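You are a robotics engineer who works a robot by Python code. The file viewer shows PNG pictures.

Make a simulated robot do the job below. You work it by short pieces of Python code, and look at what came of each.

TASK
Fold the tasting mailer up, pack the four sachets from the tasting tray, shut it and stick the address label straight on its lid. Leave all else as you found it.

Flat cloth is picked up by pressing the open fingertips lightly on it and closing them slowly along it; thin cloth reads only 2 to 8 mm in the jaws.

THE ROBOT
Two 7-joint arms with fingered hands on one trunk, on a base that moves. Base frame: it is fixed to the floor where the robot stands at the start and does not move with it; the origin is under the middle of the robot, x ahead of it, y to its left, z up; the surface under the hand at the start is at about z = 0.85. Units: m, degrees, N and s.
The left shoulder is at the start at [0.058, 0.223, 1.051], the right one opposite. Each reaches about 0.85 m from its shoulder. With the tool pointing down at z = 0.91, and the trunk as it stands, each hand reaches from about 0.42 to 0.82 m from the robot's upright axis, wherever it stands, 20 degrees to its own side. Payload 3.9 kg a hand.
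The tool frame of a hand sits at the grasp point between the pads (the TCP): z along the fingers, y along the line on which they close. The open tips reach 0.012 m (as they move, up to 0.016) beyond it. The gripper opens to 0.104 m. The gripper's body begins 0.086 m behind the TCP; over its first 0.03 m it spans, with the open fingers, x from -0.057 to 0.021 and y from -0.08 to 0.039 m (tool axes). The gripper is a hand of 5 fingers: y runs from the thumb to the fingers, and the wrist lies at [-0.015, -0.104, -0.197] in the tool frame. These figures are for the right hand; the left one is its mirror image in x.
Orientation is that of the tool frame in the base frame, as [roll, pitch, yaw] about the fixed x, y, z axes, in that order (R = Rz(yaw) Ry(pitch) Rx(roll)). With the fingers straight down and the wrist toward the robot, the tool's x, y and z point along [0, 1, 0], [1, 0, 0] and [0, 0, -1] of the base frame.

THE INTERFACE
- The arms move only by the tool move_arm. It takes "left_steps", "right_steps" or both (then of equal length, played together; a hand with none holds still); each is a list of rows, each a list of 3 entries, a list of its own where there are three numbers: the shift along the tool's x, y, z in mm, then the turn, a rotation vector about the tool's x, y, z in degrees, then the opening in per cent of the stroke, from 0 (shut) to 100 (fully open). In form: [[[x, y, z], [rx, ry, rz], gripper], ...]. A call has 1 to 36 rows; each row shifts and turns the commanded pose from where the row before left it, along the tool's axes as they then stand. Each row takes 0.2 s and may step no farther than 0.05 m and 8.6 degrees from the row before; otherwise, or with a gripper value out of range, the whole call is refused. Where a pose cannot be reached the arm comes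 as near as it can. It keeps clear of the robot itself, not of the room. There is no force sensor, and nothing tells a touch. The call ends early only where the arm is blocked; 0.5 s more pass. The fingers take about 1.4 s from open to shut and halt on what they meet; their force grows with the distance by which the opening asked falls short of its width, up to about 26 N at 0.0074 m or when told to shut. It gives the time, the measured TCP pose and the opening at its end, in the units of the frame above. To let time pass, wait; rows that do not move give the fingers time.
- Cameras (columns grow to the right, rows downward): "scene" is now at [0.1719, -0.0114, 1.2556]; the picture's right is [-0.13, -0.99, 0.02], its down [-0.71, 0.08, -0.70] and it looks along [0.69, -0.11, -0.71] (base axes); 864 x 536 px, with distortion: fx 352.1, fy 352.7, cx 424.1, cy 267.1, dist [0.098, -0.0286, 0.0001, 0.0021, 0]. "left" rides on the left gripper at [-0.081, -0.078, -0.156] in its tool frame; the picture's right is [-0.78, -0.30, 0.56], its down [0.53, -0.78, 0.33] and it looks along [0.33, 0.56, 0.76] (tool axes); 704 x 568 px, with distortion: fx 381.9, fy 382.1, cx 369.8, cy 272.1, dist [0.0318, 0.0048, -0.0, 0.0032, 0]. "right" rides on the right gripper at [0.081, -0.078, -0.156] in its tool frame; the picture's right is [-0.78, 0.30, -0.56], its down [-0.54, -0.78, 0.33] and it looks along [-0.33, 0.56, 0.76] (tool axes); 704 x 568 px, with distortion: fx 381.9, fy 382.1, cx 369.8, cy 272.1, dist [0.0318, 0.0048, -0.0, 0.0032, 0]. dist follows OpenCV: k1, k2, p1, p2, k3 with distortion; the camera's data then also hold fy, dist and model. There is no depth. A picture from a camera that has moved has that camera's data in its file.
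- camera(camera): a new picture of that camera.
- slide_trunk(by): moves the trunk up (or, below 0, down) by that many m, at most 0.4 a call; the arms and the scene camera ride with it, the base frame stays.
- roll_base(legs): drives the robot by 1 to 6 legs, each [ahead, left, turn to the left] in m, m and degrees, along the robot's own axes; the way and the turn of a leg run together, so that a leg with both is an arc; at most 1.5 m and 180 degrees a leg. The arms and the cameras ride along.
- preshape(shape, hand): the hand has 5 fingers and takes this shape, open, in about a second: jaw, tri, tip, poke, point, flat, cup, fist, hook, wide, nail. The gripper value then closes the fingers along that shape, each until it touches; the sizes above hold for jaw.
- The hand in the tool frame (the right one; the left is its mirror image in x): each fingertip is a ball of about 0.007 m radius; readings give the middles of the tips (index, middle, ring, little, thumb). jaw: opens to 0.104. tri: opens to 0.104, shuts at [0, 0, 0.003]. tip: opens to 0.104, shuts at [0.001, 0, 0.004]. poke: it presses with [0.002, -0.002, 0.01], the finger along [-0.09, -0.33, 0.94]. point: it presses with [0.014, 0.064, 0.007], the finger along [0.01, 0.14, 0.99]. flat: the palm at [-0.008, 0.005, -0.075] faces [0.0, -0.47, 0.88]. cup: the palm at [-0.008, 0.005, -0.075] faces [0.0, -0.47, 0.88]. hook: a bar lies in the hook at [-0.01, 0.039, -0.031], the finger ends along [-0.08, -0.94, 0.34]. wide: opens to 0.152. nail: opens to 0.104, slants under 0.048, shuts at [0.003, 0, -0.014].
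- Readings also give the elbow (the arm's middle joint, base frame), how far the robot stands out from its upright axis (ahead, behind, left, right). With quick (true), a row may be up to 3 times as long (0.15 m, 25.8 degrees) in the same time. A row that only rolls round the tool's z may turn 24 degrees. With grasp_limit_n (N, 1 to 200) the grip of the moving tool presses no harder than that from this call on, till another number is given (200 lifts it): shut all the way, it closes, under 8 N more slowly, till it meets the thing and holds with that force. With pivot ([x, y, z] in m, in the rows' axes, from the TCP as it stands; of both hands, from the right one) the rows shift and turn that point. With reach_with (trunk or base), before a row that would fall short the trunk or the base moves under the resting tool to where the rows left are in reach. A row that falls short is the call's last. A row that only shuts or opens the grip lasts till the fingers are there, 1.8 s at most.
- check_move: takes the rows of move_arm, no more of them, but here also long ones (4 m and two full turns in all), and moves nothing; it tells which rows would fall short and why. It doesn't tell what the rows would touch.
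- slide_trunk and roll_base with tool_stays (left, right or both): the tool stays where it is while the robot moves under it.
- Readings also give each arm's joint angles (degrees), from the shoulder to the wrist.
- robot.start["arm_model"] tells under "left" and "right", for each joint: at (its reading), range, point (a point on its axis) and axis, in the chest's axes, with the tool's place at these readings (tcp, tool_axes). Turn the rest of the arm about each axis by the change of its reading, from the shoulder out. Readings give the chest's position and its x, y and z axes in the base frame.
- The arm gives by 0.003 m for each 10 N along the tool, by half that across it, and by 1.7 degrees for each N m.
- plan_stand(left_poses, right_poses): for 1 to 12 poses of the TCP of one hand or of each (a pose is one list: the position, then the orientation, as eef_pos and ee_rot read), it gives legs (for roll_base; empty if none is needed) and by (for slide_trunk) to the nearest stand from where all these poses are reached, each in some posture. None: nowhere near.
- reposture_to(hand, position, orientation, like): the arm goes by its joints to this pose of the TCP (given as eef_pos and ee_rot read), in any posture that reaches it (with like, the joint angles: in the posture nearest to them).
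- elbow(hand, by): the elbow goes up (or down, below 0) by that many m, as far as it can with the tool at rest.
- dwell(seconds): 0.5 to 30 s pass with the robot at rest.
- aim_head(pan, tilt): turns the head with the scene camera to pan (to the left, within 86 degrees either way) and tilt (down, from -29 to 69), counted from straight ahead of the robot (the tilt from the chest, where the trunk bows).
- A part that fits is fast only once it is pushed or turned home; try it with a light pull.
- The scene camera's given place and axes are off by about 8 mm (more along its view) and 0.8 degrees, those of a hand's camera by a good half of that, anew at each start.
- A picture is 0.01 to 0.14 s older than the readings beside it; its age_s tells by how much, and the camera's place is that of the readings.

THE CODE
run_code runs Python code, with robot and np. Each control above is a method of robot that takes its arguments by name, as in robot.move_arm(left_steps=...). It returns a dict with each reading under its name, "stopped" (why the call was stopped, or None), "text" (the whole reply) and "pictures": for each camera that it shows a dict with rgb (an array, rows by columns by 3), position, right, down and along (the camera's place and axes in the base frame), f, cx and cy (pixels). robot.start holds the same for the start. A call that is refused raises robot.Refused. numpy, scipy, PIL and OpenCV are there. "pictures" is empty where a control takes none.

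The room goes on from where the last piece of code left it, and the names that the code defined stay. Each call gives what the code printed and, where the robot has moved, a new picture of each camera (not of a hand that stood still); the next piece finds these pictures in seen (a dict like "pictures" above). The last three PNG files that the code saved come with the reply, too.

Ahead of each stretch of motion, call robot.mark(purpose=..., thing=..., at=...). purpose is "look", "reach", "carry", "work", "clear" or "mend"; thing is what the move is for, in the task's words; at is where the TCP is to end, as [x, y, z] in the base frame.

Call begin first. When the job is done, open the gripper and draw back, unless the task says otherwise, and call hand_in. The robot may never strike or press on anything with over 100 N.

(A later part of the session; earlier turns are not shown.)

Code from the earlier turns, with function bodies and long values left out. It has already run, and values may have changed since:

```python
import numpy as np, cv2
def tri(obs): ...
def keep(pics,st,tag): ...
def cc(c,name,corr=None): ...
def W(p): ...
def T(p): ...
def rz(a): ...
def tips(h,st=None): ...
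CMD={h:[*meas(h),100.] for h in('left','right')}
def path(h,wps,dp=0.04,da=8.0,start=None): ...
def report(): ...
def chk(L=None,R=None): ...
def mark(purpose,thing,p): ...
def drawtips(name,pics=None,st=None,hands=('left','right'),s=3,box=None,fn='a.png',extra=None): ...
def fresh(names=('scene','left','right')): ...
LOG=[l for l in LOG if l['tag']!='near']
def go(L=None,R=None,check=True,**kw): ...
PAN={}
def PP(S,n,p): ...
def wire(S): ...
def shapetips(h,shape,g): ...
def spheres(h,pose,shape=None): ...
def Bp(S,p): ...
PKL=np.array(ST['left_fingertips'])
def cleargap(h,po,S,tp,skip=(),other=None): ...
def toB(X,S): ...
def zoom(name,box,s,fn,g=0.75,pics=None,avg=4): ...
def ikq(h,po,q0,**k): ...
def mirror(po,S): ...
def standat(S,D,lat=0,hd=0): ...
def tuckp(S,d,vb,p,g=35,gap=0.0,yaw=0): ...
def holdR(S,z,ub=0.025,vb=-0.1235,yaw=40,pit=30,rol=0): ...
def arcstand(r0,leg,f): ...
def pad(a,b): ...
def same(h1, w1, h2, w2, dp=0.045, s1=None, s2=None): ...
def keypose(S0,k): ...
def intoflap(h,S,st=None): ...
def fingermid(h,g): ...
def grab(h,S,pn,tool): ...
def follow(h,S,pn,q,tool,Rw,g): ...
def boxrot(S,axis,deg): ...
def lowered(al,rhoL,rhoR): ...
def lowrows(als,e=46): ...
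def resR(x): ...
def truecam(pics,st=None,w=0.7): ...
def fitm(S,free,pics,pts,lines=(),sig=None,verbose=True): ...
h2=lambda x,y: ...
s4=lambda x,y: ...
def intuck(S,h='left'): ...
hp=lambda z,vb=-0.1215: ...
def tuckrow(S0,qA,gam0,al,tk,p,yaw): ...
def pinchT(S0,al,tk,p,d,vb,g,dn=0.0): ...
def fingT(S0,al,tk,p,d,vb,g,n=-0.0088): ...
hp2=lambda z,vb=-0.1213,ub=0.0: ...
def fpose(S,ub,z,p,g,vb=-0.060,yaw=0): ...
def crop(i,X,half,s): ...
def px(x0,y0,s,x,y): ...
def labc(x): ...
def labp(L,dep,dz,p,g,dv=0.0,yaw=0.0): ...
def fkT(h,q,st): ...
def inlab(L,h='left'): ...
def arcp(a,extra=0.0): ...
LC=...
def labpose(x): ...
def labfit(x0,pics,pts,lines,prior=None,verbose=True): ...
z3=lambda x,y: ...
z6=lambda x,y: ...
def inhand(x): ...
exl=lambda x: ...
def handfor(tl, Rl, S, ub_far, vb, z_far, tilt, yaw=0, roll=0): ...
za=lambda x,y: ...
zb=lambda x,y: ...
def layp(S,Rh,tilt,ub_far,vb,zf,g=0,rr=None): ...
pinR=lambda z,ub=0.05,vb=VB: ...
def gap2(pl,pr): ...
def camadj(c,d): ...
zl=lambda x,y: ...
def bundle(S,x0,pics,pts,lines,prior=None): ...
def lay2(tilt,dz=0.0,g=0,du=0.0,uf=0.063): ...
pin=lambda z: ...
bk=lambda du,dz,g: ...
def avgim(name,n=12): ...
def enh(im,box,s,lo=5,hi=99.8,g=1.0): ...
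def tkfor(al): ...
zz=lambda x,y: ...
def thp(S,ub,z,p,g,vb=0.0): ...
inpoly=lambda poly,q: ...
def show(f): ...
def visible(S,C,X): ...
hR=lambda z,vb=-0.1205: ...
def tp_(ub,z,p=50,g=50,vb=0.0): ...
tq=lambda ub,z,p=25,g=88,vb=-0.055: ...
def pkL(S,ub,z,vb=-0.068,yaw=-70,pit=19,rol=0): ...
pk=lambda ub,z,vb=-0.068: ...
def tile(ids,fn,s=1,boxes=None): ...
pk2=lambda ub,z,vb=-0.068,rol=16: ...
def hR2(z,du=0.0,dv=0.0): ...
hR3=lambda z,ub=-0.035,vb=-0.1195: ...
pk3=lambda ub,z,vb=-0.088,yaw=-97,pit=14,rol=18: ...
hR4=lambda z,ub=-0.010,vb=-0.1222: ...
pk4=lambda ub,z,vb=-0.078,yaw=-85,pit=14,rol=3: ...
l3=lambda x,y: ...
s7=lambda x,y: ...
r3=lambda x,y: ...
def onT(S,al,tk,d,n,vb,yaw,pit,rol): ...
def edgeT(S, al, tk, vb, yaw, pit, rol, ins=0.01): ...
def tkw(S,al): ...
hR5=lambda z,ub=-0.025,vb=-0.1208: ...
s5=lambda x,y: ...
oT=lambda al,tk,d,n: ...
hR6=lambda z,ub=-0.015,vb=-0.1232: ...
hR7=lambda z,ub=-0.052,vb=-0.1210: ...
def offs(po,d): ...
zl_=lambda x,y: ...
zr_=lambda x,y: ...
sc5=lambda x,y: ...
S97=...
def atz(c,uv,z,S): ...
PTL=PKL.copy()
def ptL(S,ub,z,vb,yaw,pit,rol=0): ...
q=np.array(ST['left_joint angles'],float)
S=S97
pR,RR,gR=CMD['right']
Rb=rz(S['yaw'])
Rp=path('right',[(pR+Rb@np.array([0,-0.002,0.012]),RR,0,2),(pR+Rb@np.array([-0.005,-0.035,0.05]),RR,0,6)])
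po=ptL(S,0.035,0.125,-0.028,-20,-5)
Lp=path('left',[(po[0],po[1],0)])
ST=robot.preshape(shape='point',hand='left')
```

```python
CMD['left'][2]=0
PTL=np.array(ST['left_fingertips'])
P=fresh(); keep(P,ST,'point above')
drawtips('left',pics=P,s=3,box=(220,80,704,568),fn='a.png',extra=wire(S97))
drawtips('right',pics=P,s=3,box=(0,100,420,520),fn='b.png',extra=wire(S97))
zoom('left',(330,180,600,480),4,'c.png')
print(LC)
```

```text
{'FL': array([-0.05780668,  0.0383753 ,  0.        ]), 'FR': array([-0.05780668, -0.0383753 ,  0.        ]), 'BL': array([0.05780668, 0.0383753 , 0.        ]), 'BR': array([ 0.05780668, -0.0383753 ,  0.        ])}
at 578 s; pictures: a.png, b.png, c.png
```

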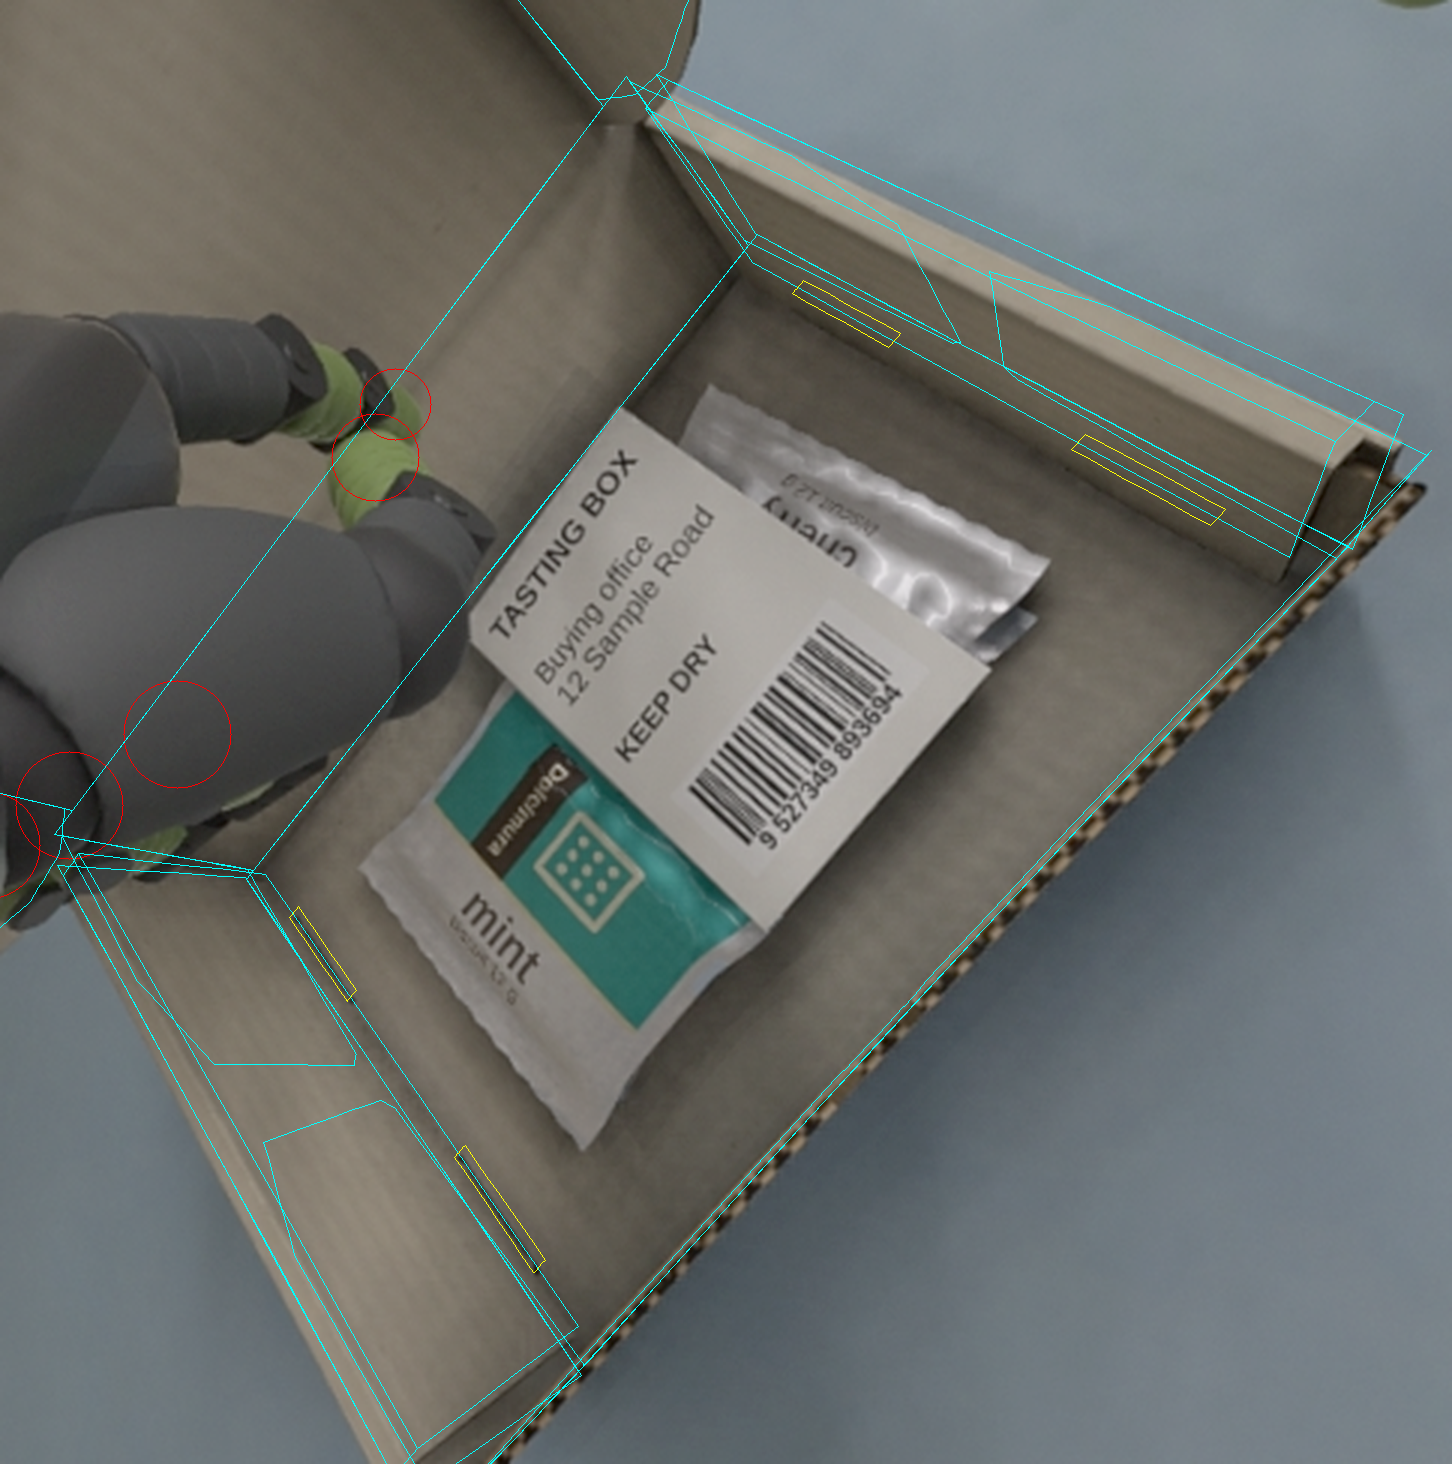

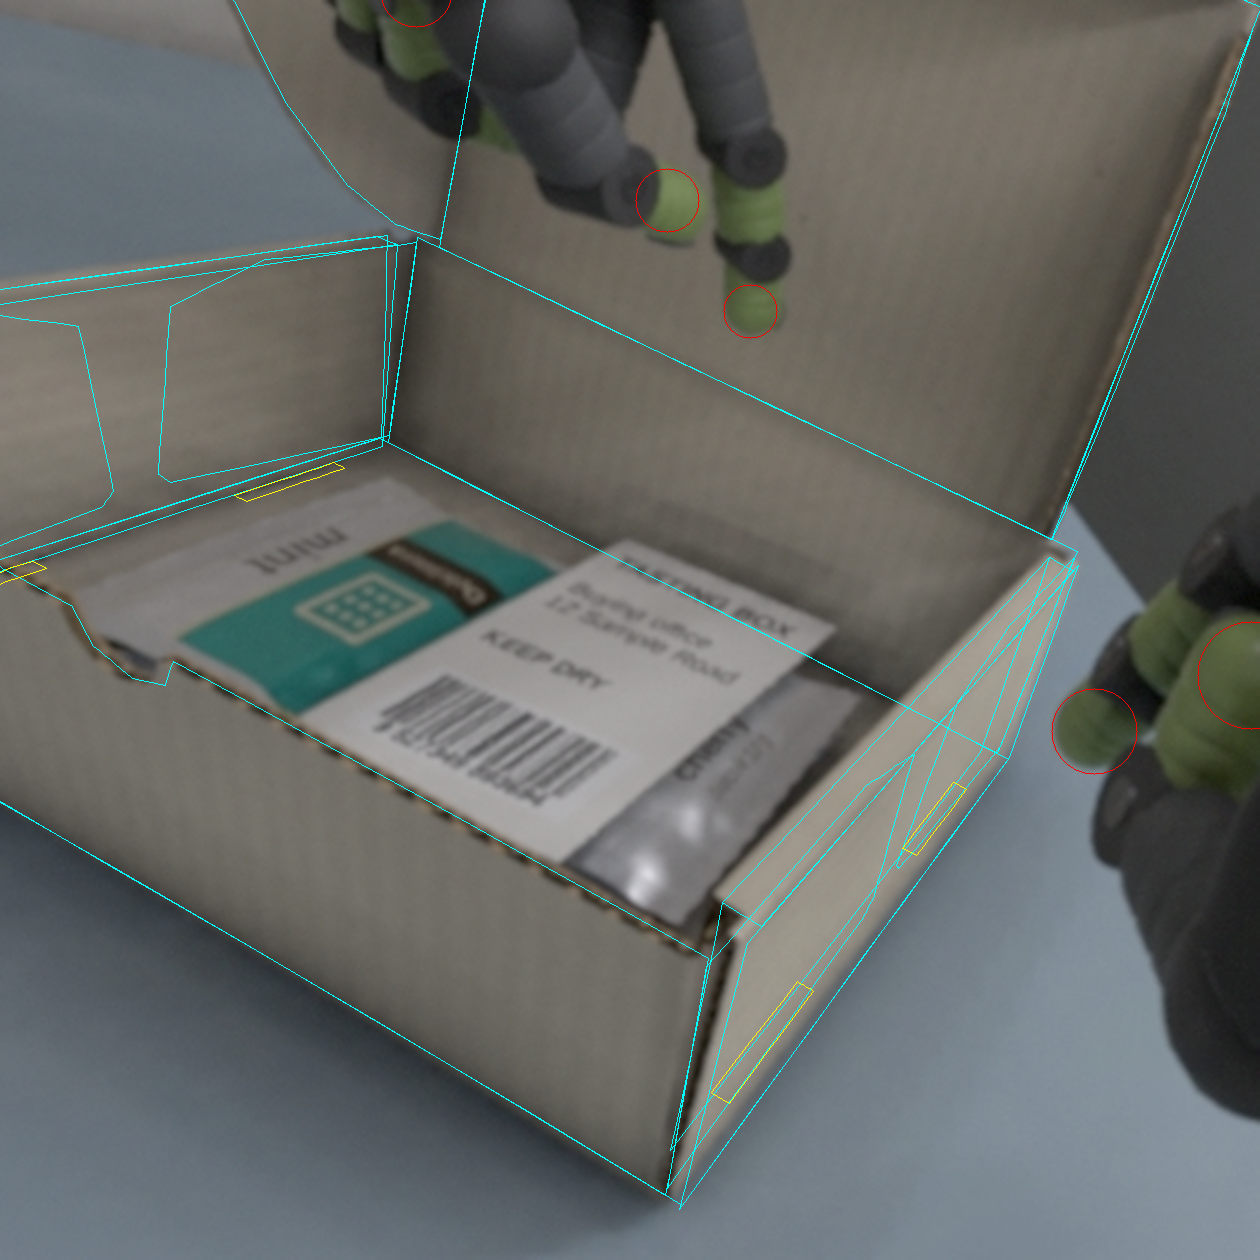

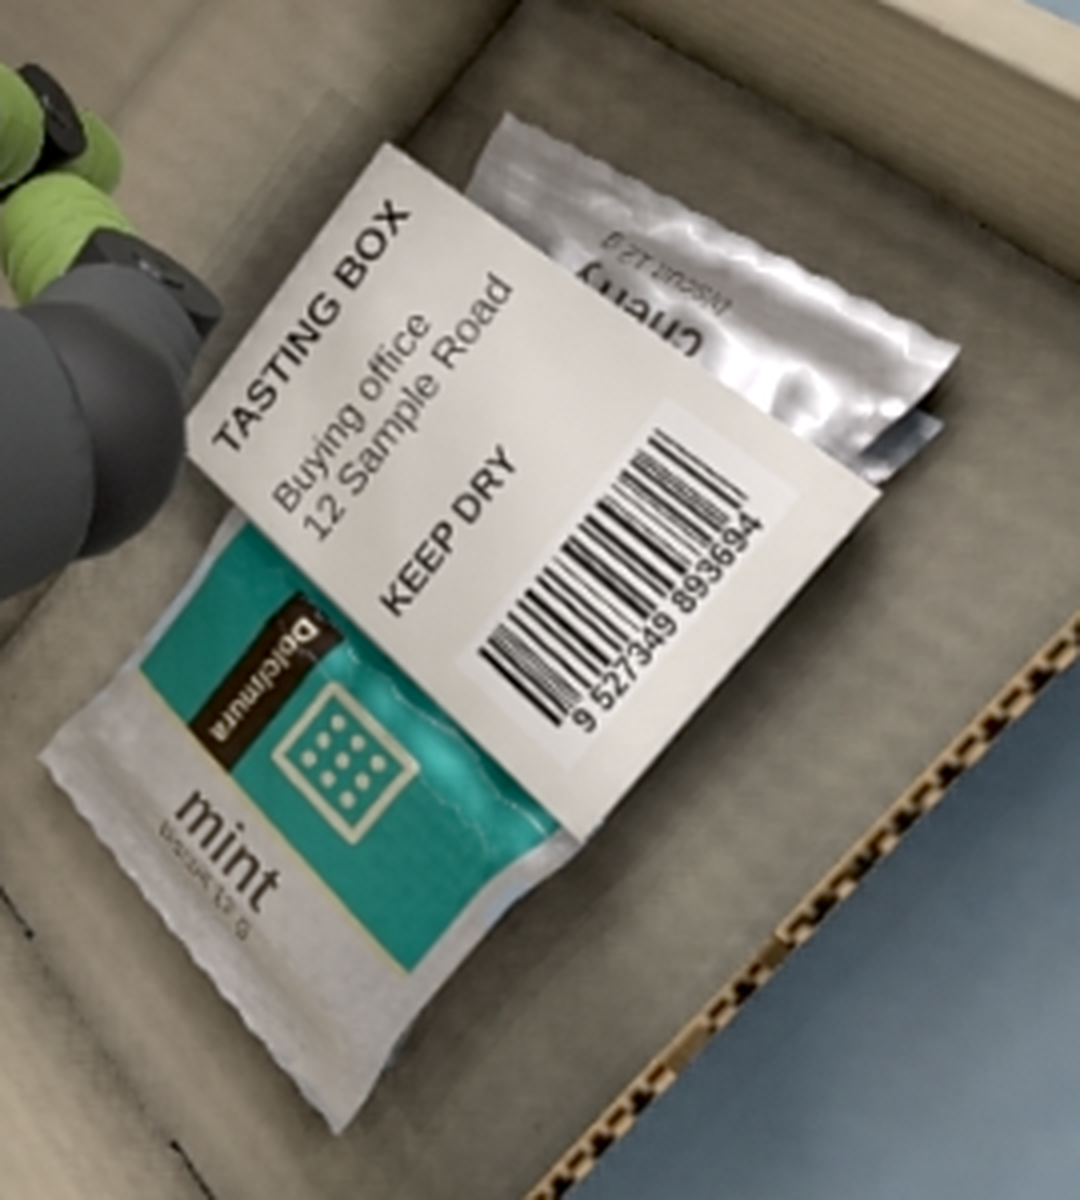

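```python
def cp(x,y,x0=330,y0=180,s=4): return (x0+x/s-0.5,y0+y/s-0.5)
x0=np.r_[Bp(S97,[0.007,-0.027,0.024]),-46.4,0,-4]
def labB(x,S):
    t,R_=labpose(x); return {k:np.round(toB(W(t+R_@LC[k]),S)*1000,1).tolist() for k in LC}
xl=labfit(x0,{'left':P['left']},[('left','BR',cp(387,143)),('left','FR',cp(882,492)),('left','FL',cp(585,838))],[('left','BL','BR',cp(200,408)),('left','BL','FL',cp(200,472))])
print(labB(xl,S97))
xb=labfit(x0,{'left':P['left'],'right':P['right']},[('left','BR',cp(387,143)),('left','FR',cp(882,492)),('left','FL',cp(585,838)),('right','BL',cp(625,540,0,100,3)),('right','BR',cp(835,627,0,100,3))],[('left','BL','BR',cp(200,408)),('left','BL','FL',cp(200,472))])
print(labB(xb,S97))
c=cc(P['left'],'left')
for nm,uv,z in [('back floor crease',cp(420,120),0.003),('back floor crease',cp(520,5),0.003),('back floor',cp(20,622),0.003),('mint near-left',cp(340,1132),0.018),('mint far-left',cp(40,758),0.018),('cherry near-right',cp(960,347),0.02),('cherry far-right',cp(508,113),0.02),('lower near-right',cp(943,425),0.008),('mint near-right',cp(585,838),0.02)]:
    print(nm,np.round(atz(c,uv,z,S97)*1000,1))
print(PAN['base']['poly'], PAN['back']['poly'])
```

```text
[ 8.53000e-02 -6.19200e-01  1.64000e-02 -4.57658e+01 -8.97800e-01
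 -4.11100e+00] [-0.2  0.6 -0.1 -0.2  0.2  0.5  0.6  0.9] sd [7.0000e-04 6.0000e-04 2.2000e-03 3.6960e-01 1.3165e+00 1.7213e+00]
{'FL': [-49.9, 14.0, 12.7], 'FR': [-49.1, -62.5, 18.2], 'BL': [65.7, 15.3, 14.5], 'BR': [66.5, -61.2, 20.0]}
[ 8.4400e-02 -6.1880e-01  2.0100e-02 -4.6085e+01 -1.7136e+00 -5.0788e+00] [-1.3 -1.7  0.6 -0.1 -0.1  1.1 -1.5  1.4 -1.   1.4  2.5  0.7] sd [6.0000e-04 5.0000e-04 1.8000e-03 3.1280e-01 1.2722e+00 1.0060e+00]
{'FL': [-50.4, 14.0, 14.9], 'FR': [-50.2, -62.5, 21.7], 'BL': [65.1, 14.6, 18.4], 'BR': [65.3, -61.8, 25.2]}
back floor crease [ 75000. -71000.   3000.]
back floor crease [  73300. -102300.    3000.]
back floor [75200. 73400.  3000.]
mint near-left [-52400.  80700.  18000.]
mint far-left [40400. 83000. 18000.]
cherry near-right [-43700. -87900.  20000.]
cherry far-right [ 48800. -80000.  20000.]
lower near-right [-47000. -77900.   8000.]
mint near-right [-51100.  12400.  20000.]
[[-0.0797 -0.1243  0.    ]
 [ 0.0797 -0.1243  0.    ]
 [ 0.0797  0.1243  0.    ]
 [-0.0797  0.1243  0.    ]] [[ 0.0797 -0.1205  0.    ]
 [ 0.1545 -0.1205  0.    ]
 [ 0.1545  0.1205  0.    ]
 [ 0.0797  0.1205  0.    ]]
at 578 s; pictures: none, as the robot has not moved
```

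```python
for k in ['inR','stripR','front','inL','stripL','lid','tuck','dustR']: print(k,np.round(PAN[k]['poly'],4).tolist())
im=fresh(('left',))['left']
zoom('left',(400,90,704,330),5,'a.png')
zoom('left',(210,330,480,568),5,'b.png')
```

```text
inR [[-0.0765, -0.2066, 0.0], [-0.0737, -0.279, 0.0], [0.0737, -0.279, 0.0], [0.0765, -0.2066, 0.0]]
stripR [[-0.0765, -0.1987, 0.0], [-0.0765, -0.2066, 0.0], [0.0765, -0.2066, 0.0], [0.0765, -0.1987, 0.0]]
front [[-0.0797, -0.1205, 0.0], [-0.0797, 0.1205, 0.0], [-0.1546, 0.1205, 0.0], [-0.1546, 0.011, 0.0], [-0.147, 0.008, 0.0], [-0.144, 0.0, 0.0], [-0.147, -0.008, 0.0], [-0.1546, -0.011, 0.0], [-0.1546, -0.1205, 0.0]]
inL [[-0.0765, 0.2066, 0.0], [-0.0737, 0.279, 0.0], [0.0737, 0.279, 0.0], [0.0765, 0.2066, 0.0]]
stripL [[-0.0765, 0.1987, 0.0], [-0.0765, 0.2066, 0.0], [0.0765, 0.2066, 0.0], [0.0765, 0.1987, 0.0]]
lid [[0.1545, -0.112, 0.0], [0.309, -0.112, 0.0], [0.309, 0.112, 0.0], [0.1545, 0.112, 0.0]]
tuck [[0.309, -0.1078, 0.0], [0.359, -0.1078, 0.0], [0.371, -0.102, 0.0], [0.376, -0.09, 0.0], [0.376, 0.09, 0.0], [0.371, 0.102, 0.0], [0.359, 0.1078, 0.0], [0.309, 0.1078, 0.0]]
dustR [[0.157, -0.112, 0.0], [0.16, -0.126, 0.0], [0.17, -0.141, 0.0], [0.19, -0.159, 0.0], [0.222, -0.1786, 0.0], [0.28, -0.1786, 0.0], [0.303, -0.112, 0.0]]
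at 578 s; pictures: a.png, b.png
```

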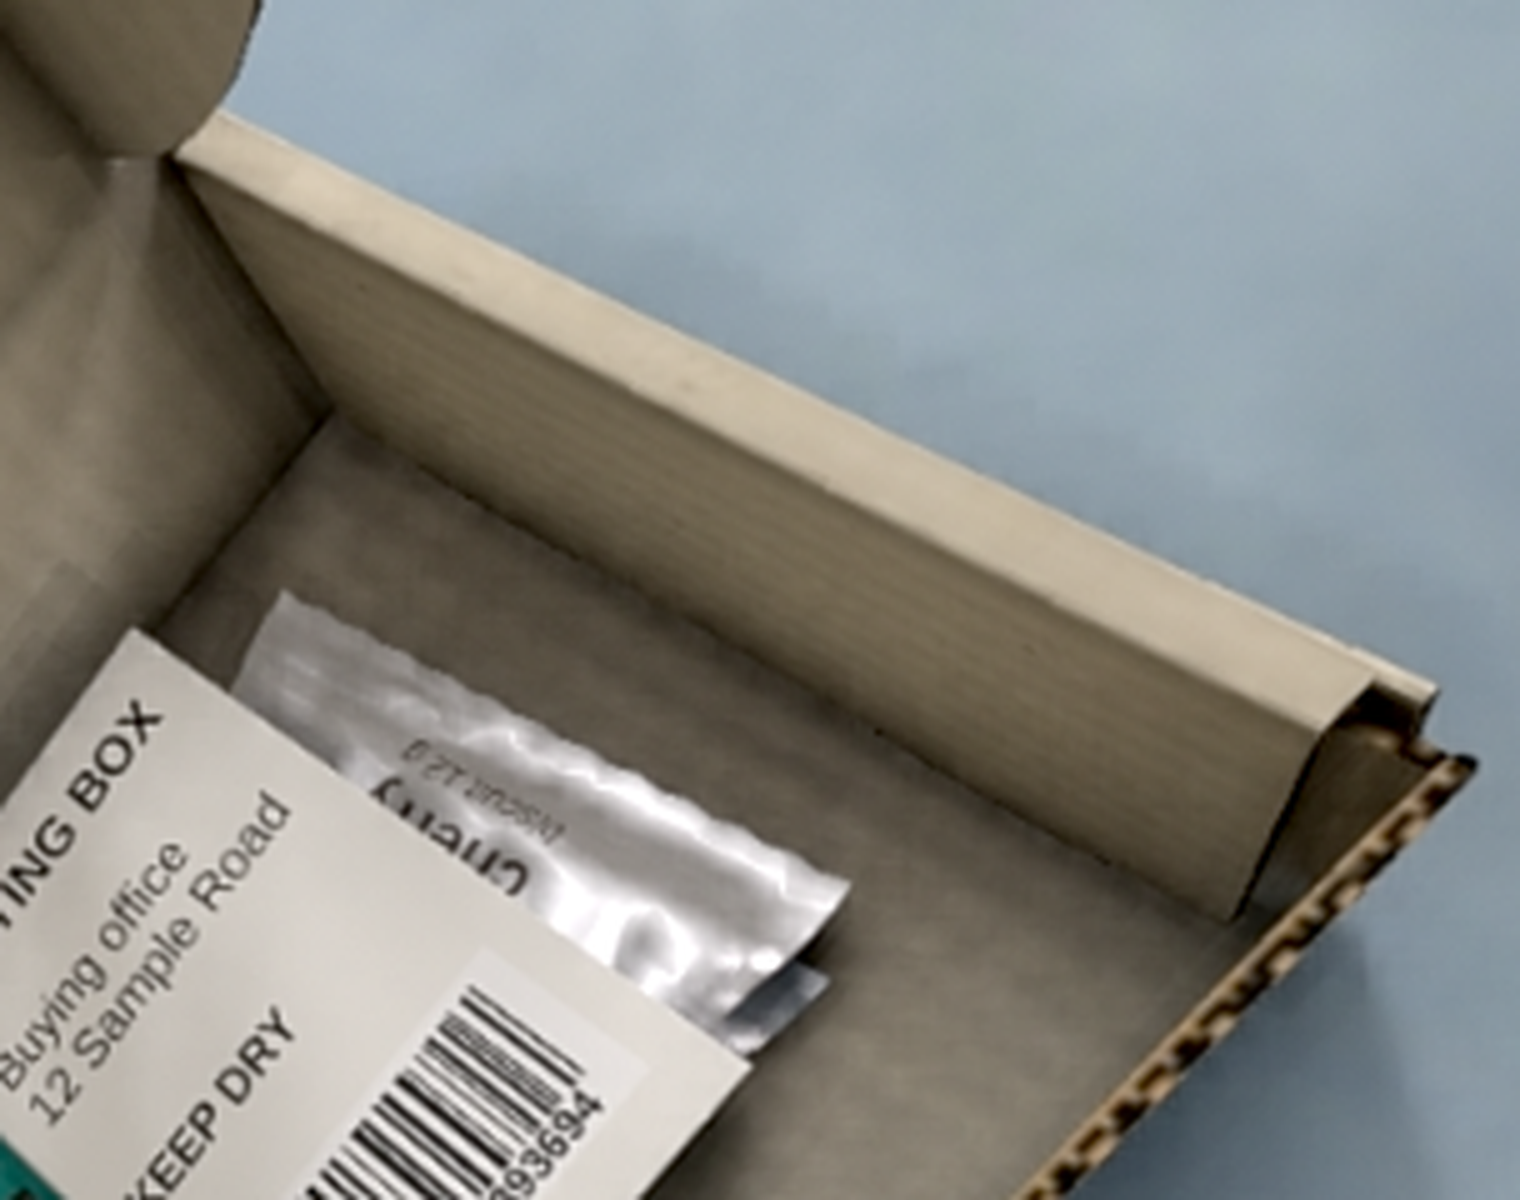

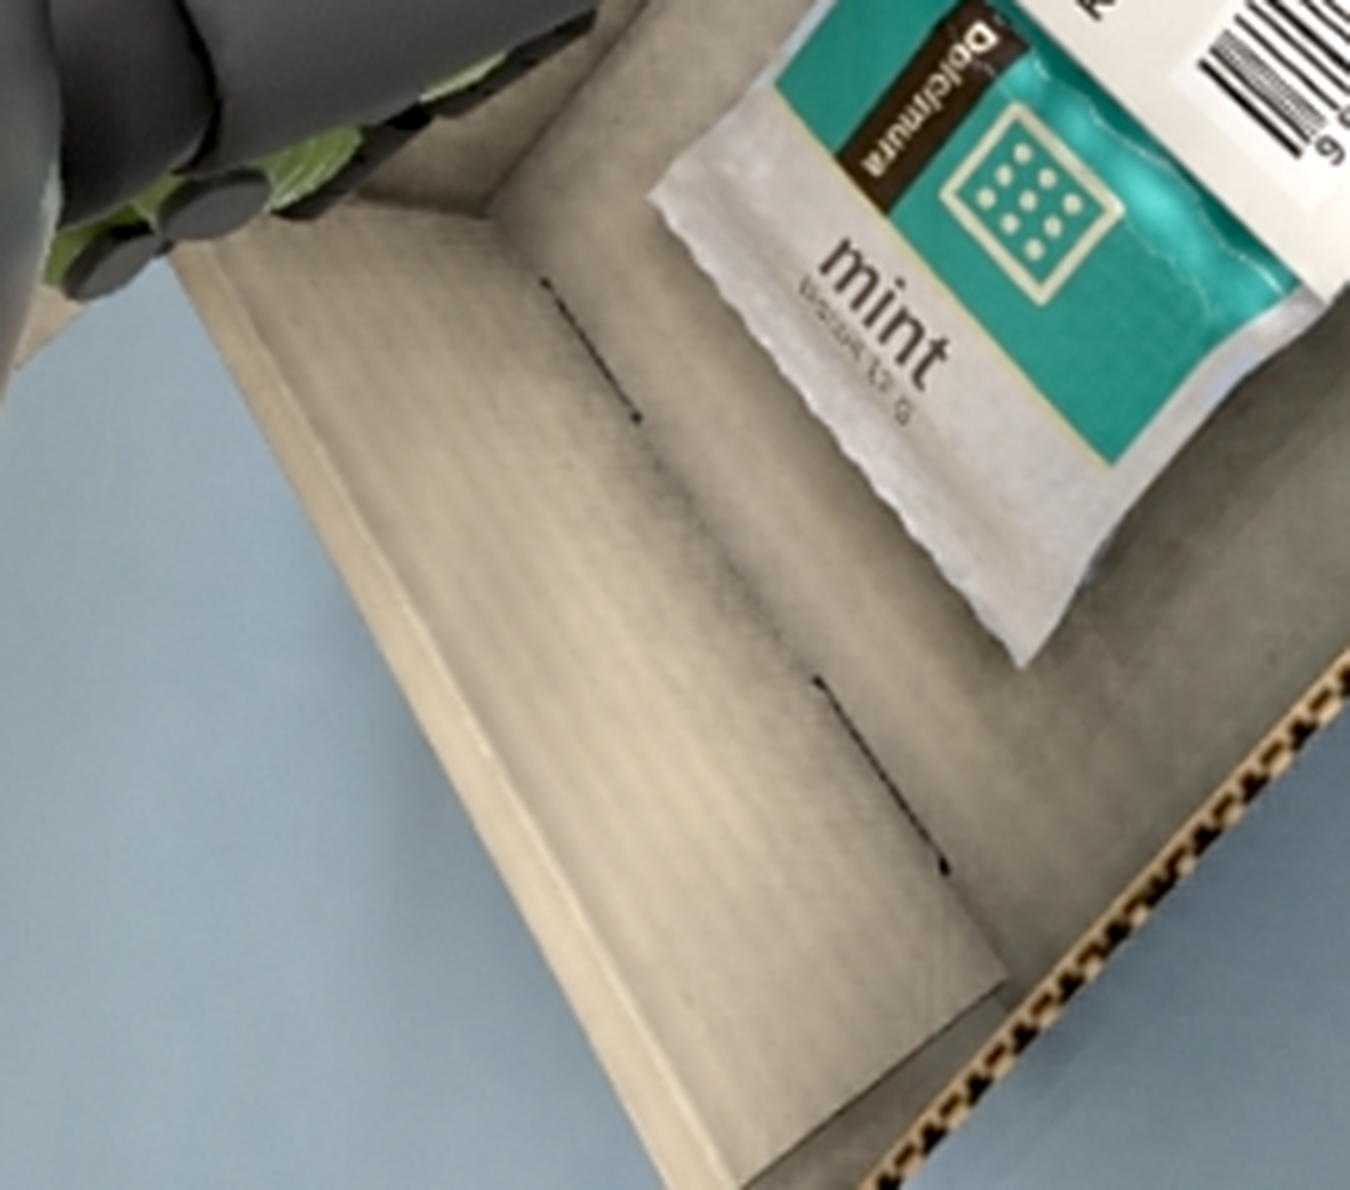

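```python
a=lambda x,y:cp(x,y,400,90,5); b=lambda x,y:cp(x,y,210,330,5)
pts=[('left','inR',[-0.0737,-0.279,-0.0028],a(1235,917)),('left','inR',[0.0737,-0.279,-0.0028],a(330,405)),
('left','inL',[-0.0737,0.279,-0.0028],b(1007,982)),('left','inL',[0.0737,0.279,-0.0028],b(490,218)),
('left','inR',[-0.0765,-0.2066,-0.0028],a(1325,730)),('left','inR',[0.0765,-0.2066,-0.0028],a(178,155)),
('left','front',[-0.1546,-0.1205,-0.0014],a(1470,765))]
lines=[('left','front',[-0.1546,-0.1205,-0.0014],[-0.1546,0.1205,-0.0014],b(875,1188)),('left','base',[0.0797,-0.12,0],[0.0797,0.12,0],a(190,580)),('left','base',[0.0797,-0.12,0],[0.0797,0.12,0],b(560,110))]
S98=fitm(S97,['u','v','z','yaw','front'],{'left':P['left']},pts,lines)
print(np.round(toB(W([S98['u'],S98['v'],S98['z']]),S97)*1000,1))
print(labB(xl,S98),labB(xb,S98))
print(PP(S98,'base',[0.0797,0,0]), toB(W(PP(S98,'back',[0.0797+0.02,0,0])),S98),toB(W(PP(S98,'back',[0.1545,0,0])),S98))
S98b=fitm(S97,['u','v','z','yaw','front','pit','rol'],{'left':P['left']},pts,lines)
```

```text
[0.9, 1.7, 2.5, 1.9, 1.7, -0.3, 0.2, -1.1, -2.3, 3.3, -3.5, 1.2, 2.5, -6.9, -0.5, -1.3, -1.9]
{'u': (0.0969, 0.7), 'v': (-0.5932, 0.8), 'z': (0.0024, 1.6), 'yaw': (-46.7, 0.3), 'front': (87.0, 0.9)}
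[-2.5  2.7  2.4]
{'FL': [-47.4, 11.1, 12.7], 'FR': [-46.3, -65.5, 18.2], 'BL': [68.2, 12.8, 14.5], 'BR': [69.3, -63.7, 20.0]} {'FL': [-48.0, 11.0, 14.9], 'FR': [-47.4, -65.4, 21.7], 'BL': [67.6, 12.1, 18.4], 'BR': [68.1, -64.3, 25.2]}
[ 0.15162476 -0.65113399  0.0023728 ] [8.18738265e-02 4.99979349e-17 2.22543122e-02] [8.78301110e-02 2.41405709e-18 7.67296523e-02]
[0.1, 1.7, 2.3, 2.2, 2.0, -0.6, -0.4, -1.0, -1.3, 3.3, -2.6, 1.3, 2.2, -7.3, -0.3, -1.4, -2.4]
{'u': (0.0971, 0.7), 'v': (-0.5934, 0.9), 'z': (0.0019, 1.8), 'yaw': (-46.5, 0.4), 'front': (87.3, 1.1), 'pit': (-0.4, 0.8), 'rol': (0.4, 0.9)}
at 578 s; pictures: none, as the robot has not moved
```

```python
S=S97
PT0=PTL.copy(); PTL[0]=[-0.0142,0.0648,-0.0003]
w1=ptL(S,0.0725,0.088,-0.025,-20,-5); w2=ptL(S,0.0725,0.040,-0.025,-20,-5)
for ub,z in [(0.0725,0.088),(0.0725,0.04),(0.0725,0.018),(0.05,0.024),(0.044,0.027)]:
    po=ptL(S,ub,z,-0.025,-20,-5); print(cleargap('left',po,S,PTL),cleargap('left',po,S,PTL,skip=[('index2','back'),('index3','back'),('index1','back'),('index3','base')]))
Lp=path('left',[(w1[0],w1[1],0,3),(w2[0],w2[1],0,4)])
mark('mend','address label',w2[0])
go(L=Lp,quiet=True); report()
P=fresh(); keep(P,ST,'point at wall')
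print(np.round(toB(W(tips('left')),S)*1000,1))
drawtips('left',pics=P,s=4,box=(240,100,540,400),fn='a.png')
drawtips('right',pics=P,s=5,box=(140,170,380,400),fn='b.png')
```

```text
(10, 'index3|lid') (10, 'index3|lid')
(4, 'index2|back') (10, 'index2|lid')
(2, 'index2|back') (16, 'index1|lid')
(17, 'index3|base') (32, 'index2|base')
(20, 'index3|base') (35, 'index2|base')
left point p [ 0.1166 -0.6028  0.0457] err mm [ 0.9 -1.1  0.4] rot [ 0.2 -0.2 -0. ] w 0.0 elbow [ 0.03 -0.22  0.3 ] q [79.9, 13.4, -89.6, 54.3, 72.0, -51.3, 20.1]
   tips tool [[-13.9, 62.8, -0.8], [8.4, -7.4, -57.8], [25.0, -10.3, -62.7], [37.0, -9.5, -66.8], [-18.1, 30.5, -27.6]]
   tips bench [[128.9, -665.8, 40.9], [123.6, -597.4, 103.9], [137.9, -588.5, 109.0], [149.3, -584.8, 113.0], [113.2, -640.2, 70.5]]
right poke p [-0.0601 -0.6712  0.127 ] err mm [ 0.7 -0.2  0.8] rot [ 0.2 -0.   0. ] w 0.0001 elbow [-0.52 -0.57  0.08] q [22.2, 22.6, -17.7, 111.0, 26.8, -51.4, 26.6]
   tips tool [[2.4, 0.1, 3.2], [-8.6, -3.6, -46.6], [-25.1, -7.0, -54.8], [-36.8, -9.7, -62.5], [5.9, -3.3, -41.4]]
   tips bench [[-57.1, -669.0, 125.4], [-94.2, -678.9, 159.1], [-108.0, -691.5, 158.1], [-119.1, -700.5, 158.8], [-85.2, -666.5, 160.3]]
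[[ 72.2 -24.1  40.9]
 [ 19.   19.1 103.9]
 [ 22.4  35.6 109. ]
 [ 27.6  46.5 113. ]
 [ 42.8 -17.8  70.5]]
at 580 s; pictures: scene, left, a.png, b.png
```

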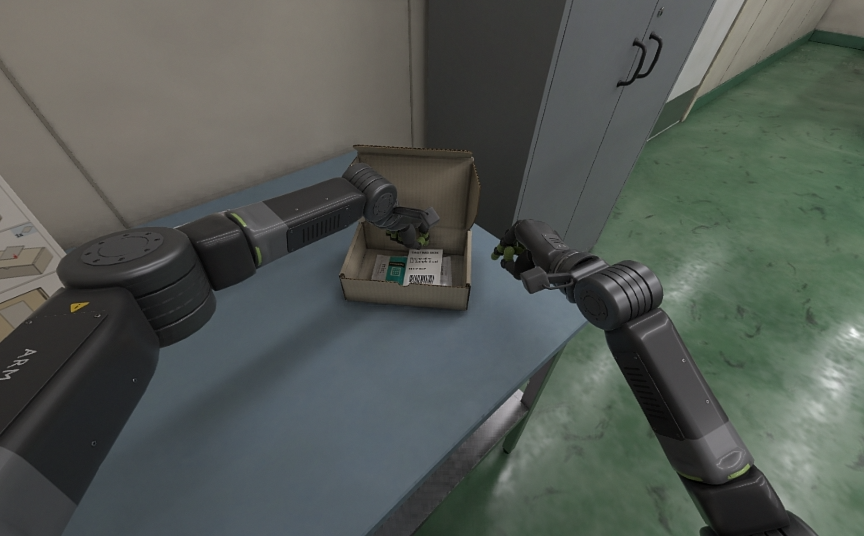

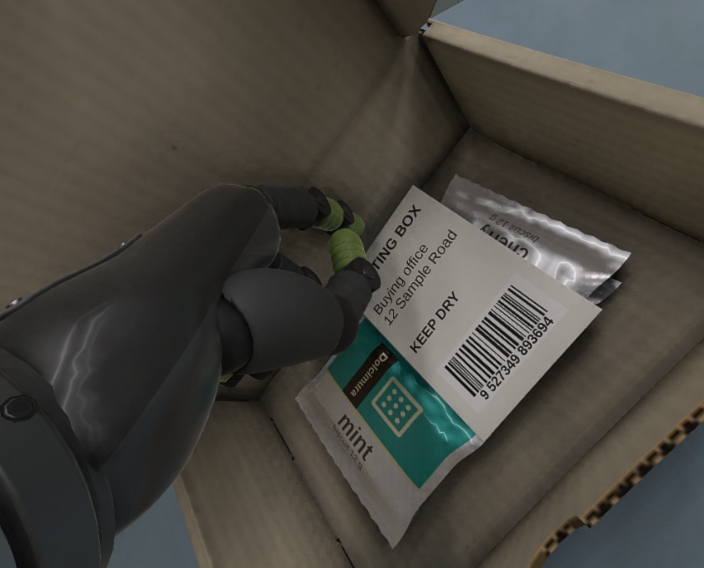

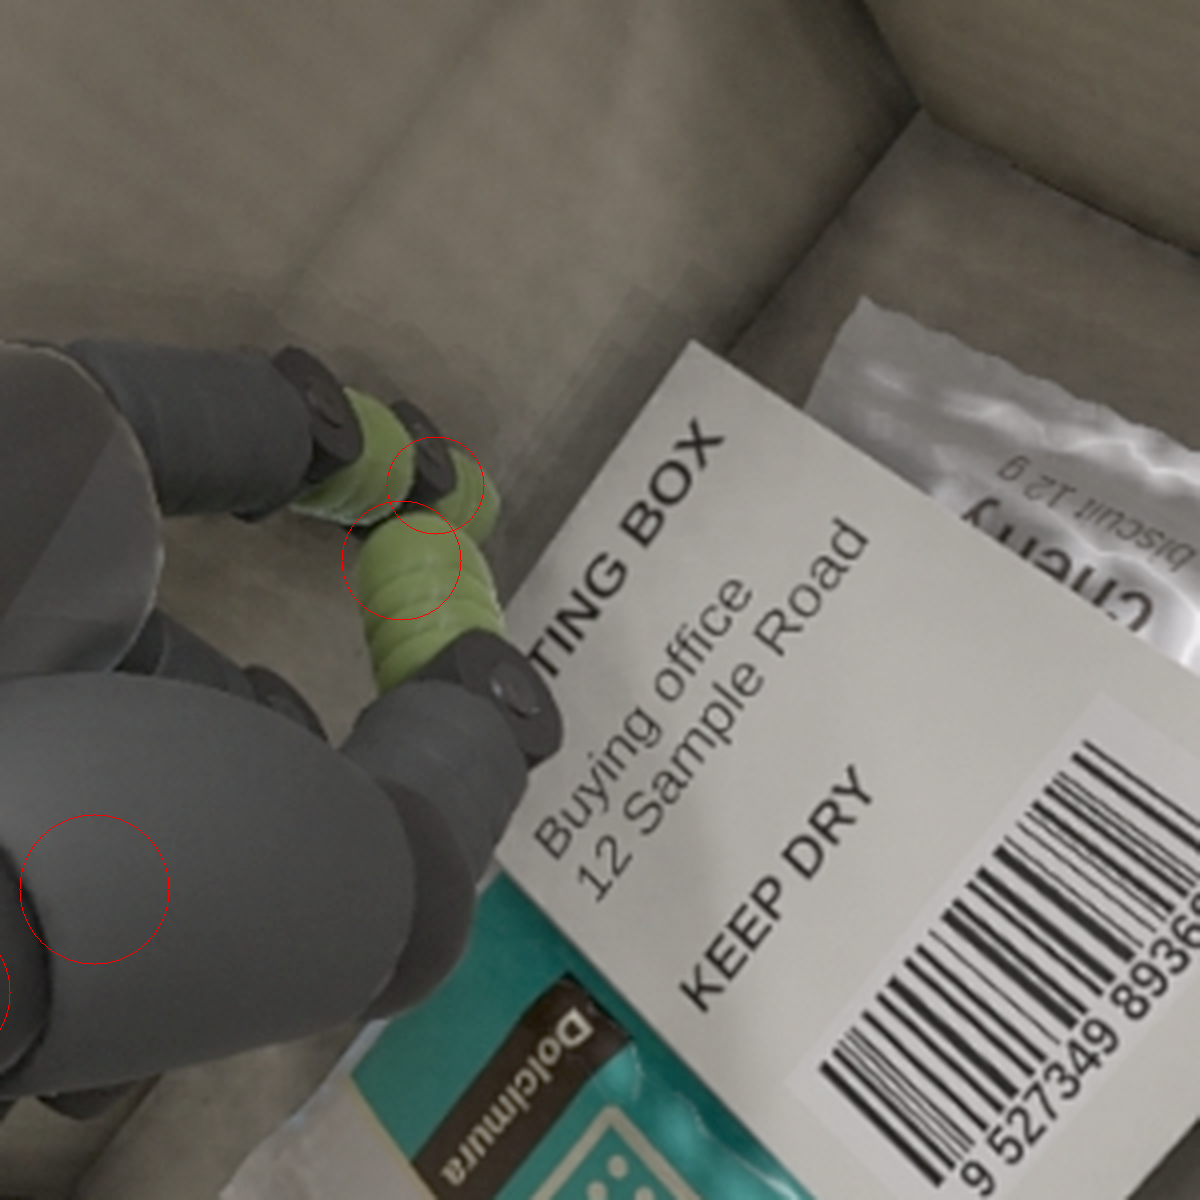

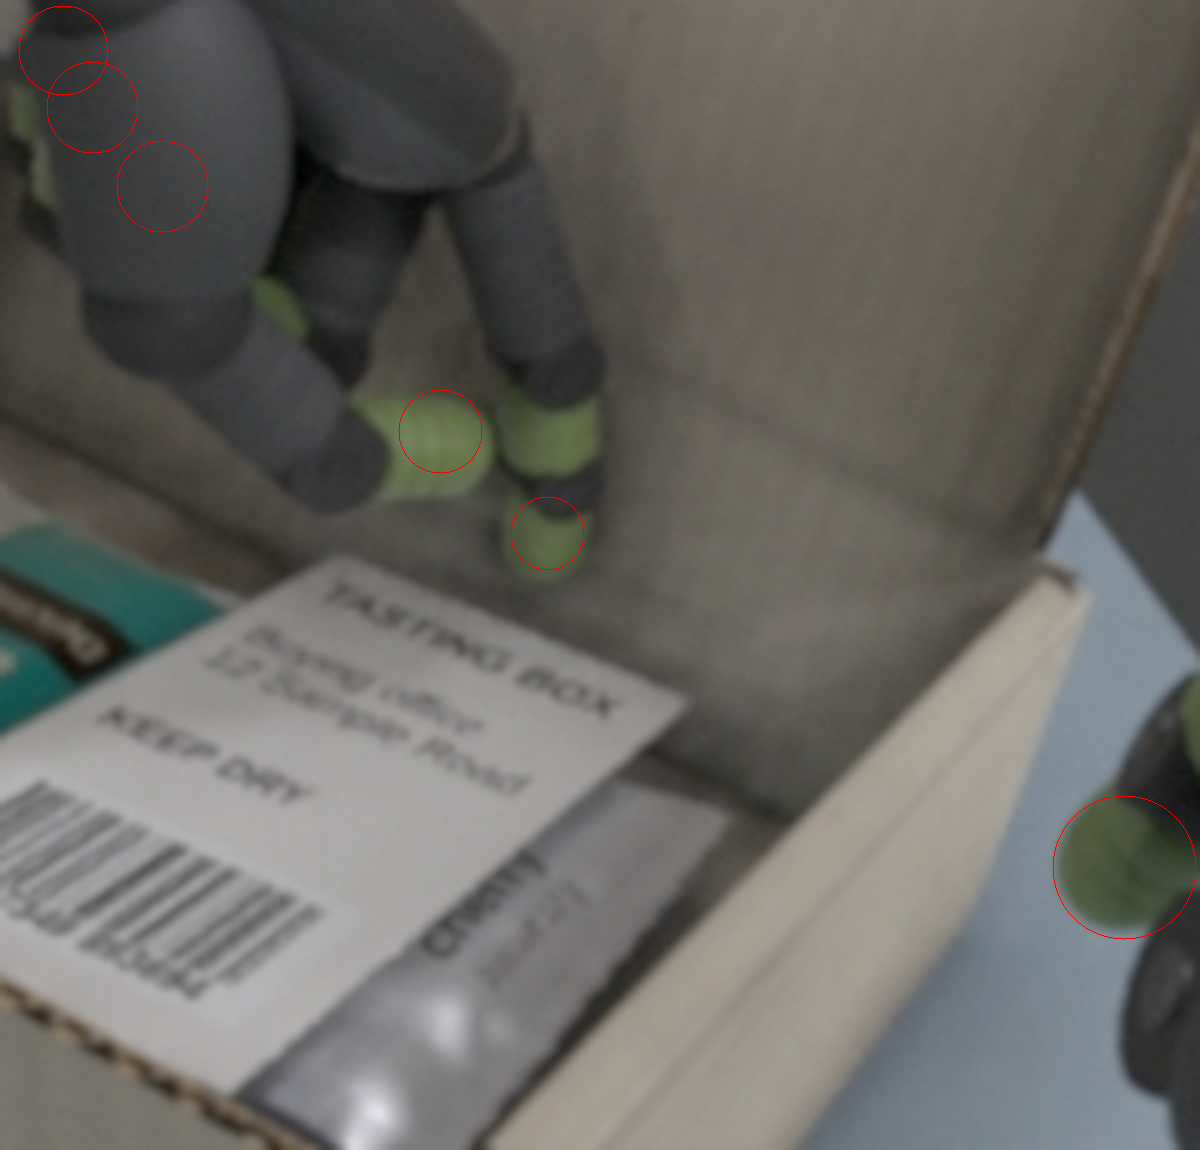

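```python
zoom('left',(440,230,660,470),5,'a.png')
print(len(LOG)); print(type(LOG[-1]), LOG[-1].keys() if isinstance(LOG[-1],dict) else len(LOG[-1]))
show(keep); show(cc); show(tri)
```

```text
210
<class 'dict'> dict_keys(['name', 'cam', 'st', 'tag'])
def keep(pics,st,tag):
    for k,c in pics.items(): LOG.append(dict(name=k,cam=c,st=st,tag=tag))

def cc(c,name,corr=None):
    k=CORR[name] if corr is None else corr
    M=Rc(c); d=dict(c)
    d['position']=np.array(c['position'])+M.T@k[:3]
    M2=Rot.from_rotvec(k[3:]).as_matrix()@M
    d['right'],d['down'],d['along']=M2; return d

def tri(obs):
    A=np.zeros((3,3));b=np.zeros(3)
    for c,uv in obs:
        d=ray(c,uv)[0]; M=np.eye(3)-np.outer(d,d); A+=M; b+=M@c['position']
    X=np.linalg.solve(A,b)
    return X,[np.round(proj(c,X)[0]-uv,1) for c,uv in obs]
at 580 s; pictures: a.png
```

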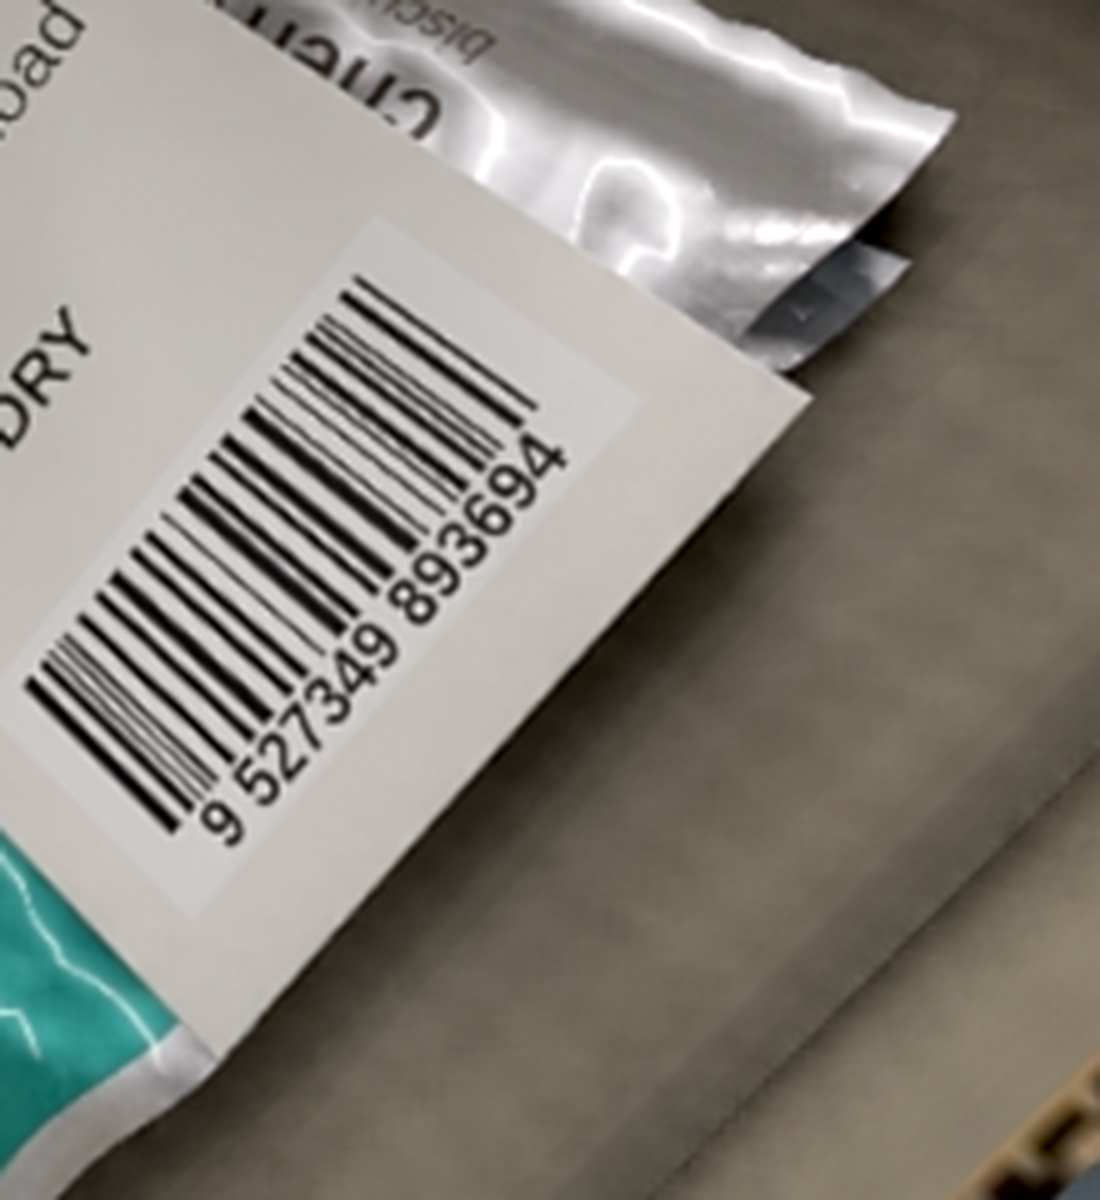

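```python
a=lambda x,y:cp(x,y,440,230,5); b=lambda x,y:cp(x,y,240,100,4)
pts2=[('left','BR',b(692,340)),('left','FR',a(815,397)),('left','FL',a(218,1062))]
ln2=[('left','BL','BR',b(505,605)),('left','BL','FL',b(500,862))]
xl2=labfit(x0,{'left':P['left']},pts2,ln2); print(labB(xl2,S97))
Pold=[l for l in LOG if l['tag']=='point above' and l['name']=='left'][0]['cam']
c0=cc(Pold,'left'); c1=cc(P['left'],'left'); cr=cc(P['right'],'right')
for k,u0,u1 in [('BR',cp(387,143),b(692,340)),('FR',cp(882,492),a(815,397)),('FL',cp(585,838),a(218,1062)),('cherryNR',cp(960,347),a(957,117)),('cherryFR',cp(508,113),b(863,297)),('floorcorner',cp(330,405,400,90,5),b(920,108))]:
    X,e=tri([(c0,u0),(c1,u1)]); print(k,np.round(toB(X,S97)*1000,1),e)
r_=lambda x,y:cp(x,y,140,170,5)
for k,u1,ur in [('BR',b(692,340),r_(690,700)),('tip',b(452,497),r_(546,540)),('cherryFR',b(863,297),r_(733,815))]:
    X,e=tri([(c1,u1),(cr,ur)]); print(k,np.round(toB(X,S97)*1000,1),e)
```

```text
[ 8.36000e-02 -6.19600e-01  2.01000e-02 -4.61501e+01 -4.61400e-01
 -4.07860e+00] [ 0.1 -0.2 -0.1 -0.   0.1  0.  -0.1 -0.2] sd [3.0000e-04 3.0000e-04 9.0000e-04 2.5530e-01 8.3680e-01 1.4372e+00]
{'FL': [-50.5, 12.9, 16.9], 'FR': [-50.2, -63.6, 22.3], 'BL': [65.1, 13.4, 17.8], 'BR': [65.4, -63.1, 23.3]}
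BR [ 56.5 -61.1  35.1] [array([ 0.6, -0.3]), array([-0.8,  0.4])]
FR [-51.7 -62.1  30.7] [array([ 0.1, -1. ]), array([-0.1,  1.5])]
FL [-50.5  13.   16.9] [array([ 0., -0.]), array([-0.1,  0. ])]
cherryNR [-44.5 -87.4  24.6] [array([-0.1, -0.5]), array([0.2, 0.8])]
cherryFR [ 43.9 -79.1  27.9] [array([ 0.5, -0. ]), array([-0.7,  0.1])]
floorcorner [  71.9 -111.5    6.6] [array([1.1, 0. ]), array([-1.5,  0. ])]
BR [ 63.1 -63.   27.4] [array([-0.6, -1.5]), array([-0.9,  0.5])]
tip [ 69.9 -24.8  40.2] [array([-0.5, -1.3]), array([-0.8,  0.4])]
cherryFR [ 50.1 -81.8  19.4] [array([-0.5, -1.5]), array([-0.9,  0.5])]
at 580 s; pictures: none, as the robot has not moved
```

```python
S=S97
w=[ptL(S,0.0750,0.030,-0.025,-20,-5),ptL(S,0.0748,0.0215,-0.025,-20,-5),ptL(S,0.066,0.0225,-0.025,-20,-5),ptL(S,0.058,0.0245,-0.025,-20,-5)]
Lp=path('left',[(w[0][0],w[0][1],0,2),(w[1][0],w[1][1],0,3),(w[2][0],w[2][1],0,3),(w[3][0],w[3][1],0,2)])
mark('mend','address label',w[-1][0])
go(L=Lp,quiet=True); report()
P=fresh(); keep(P,ST,'push1')
print(np.round(toB(W(tips('left')),S)*1000,1))
drawtips('right',pics=P,s=4,box=(40,170,380,440),fn='b.png')
```

```text
left point p [ 0.1052 -0.5919  0.0274] err mm [-0.5 -0.6 -2.4] rot [ 0.2 -0.2 -0. ] w 0.0 elbow [ 0.04 -0.21  0.29] q [78.2, 15.5, -90.2, 58.8, 68.9, -50.5, 23.8]
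   tips tool [[-14.4, 62.4, 0.5], [8.4, -7.4, -57.8], [25.0, -10.3, -62.7], [37.0, -9.5, -66.8], [-18.1, 30.5, -27.6]]
   tips bench [[116.8, -654.5, 21.3], [112.2, -586.5, 85.6], [126.4, -577.6, 90.7], [137.9, -573.8, 94.7], [101.8, -629.2, 52.2]]
right poke p [-0.0601 -0.6709  0.1264] err mm [0.7 0.1 0.2] rot [ 0.2 -0.   0. ] w 0.0001 elbow [-0.52 -0.57  0.08] q [22.2, 22.6, -17.8, 111.0, 26.8, -51.4, 26.6]
   tips tool [[2.4, 0.1, 3.2], [-8.6, -3.6, -46.6], [-25.1, -7.0, -54.8], [-36.8, -9.7, -62.5], [5.9, -3.3, -41.4]]
   tips bench [[-57.1, -668.7, 124.8], [-94.2, -678.6, 158.5], [-108.0, -691.2, 157.5], [-119.1, -700.1, 158.2], [-85.2, -666.1, 159.7]]
[[ 55.7 -25.1  21.3]
 [  3.2  18.4  85.6]
 [  6.6  34.9  90.7]
 [ 11.8  45.8  94.7]
 [ 27.  -18.5  52.2]]
at 583 s; pictures: scene, left, b.png
```

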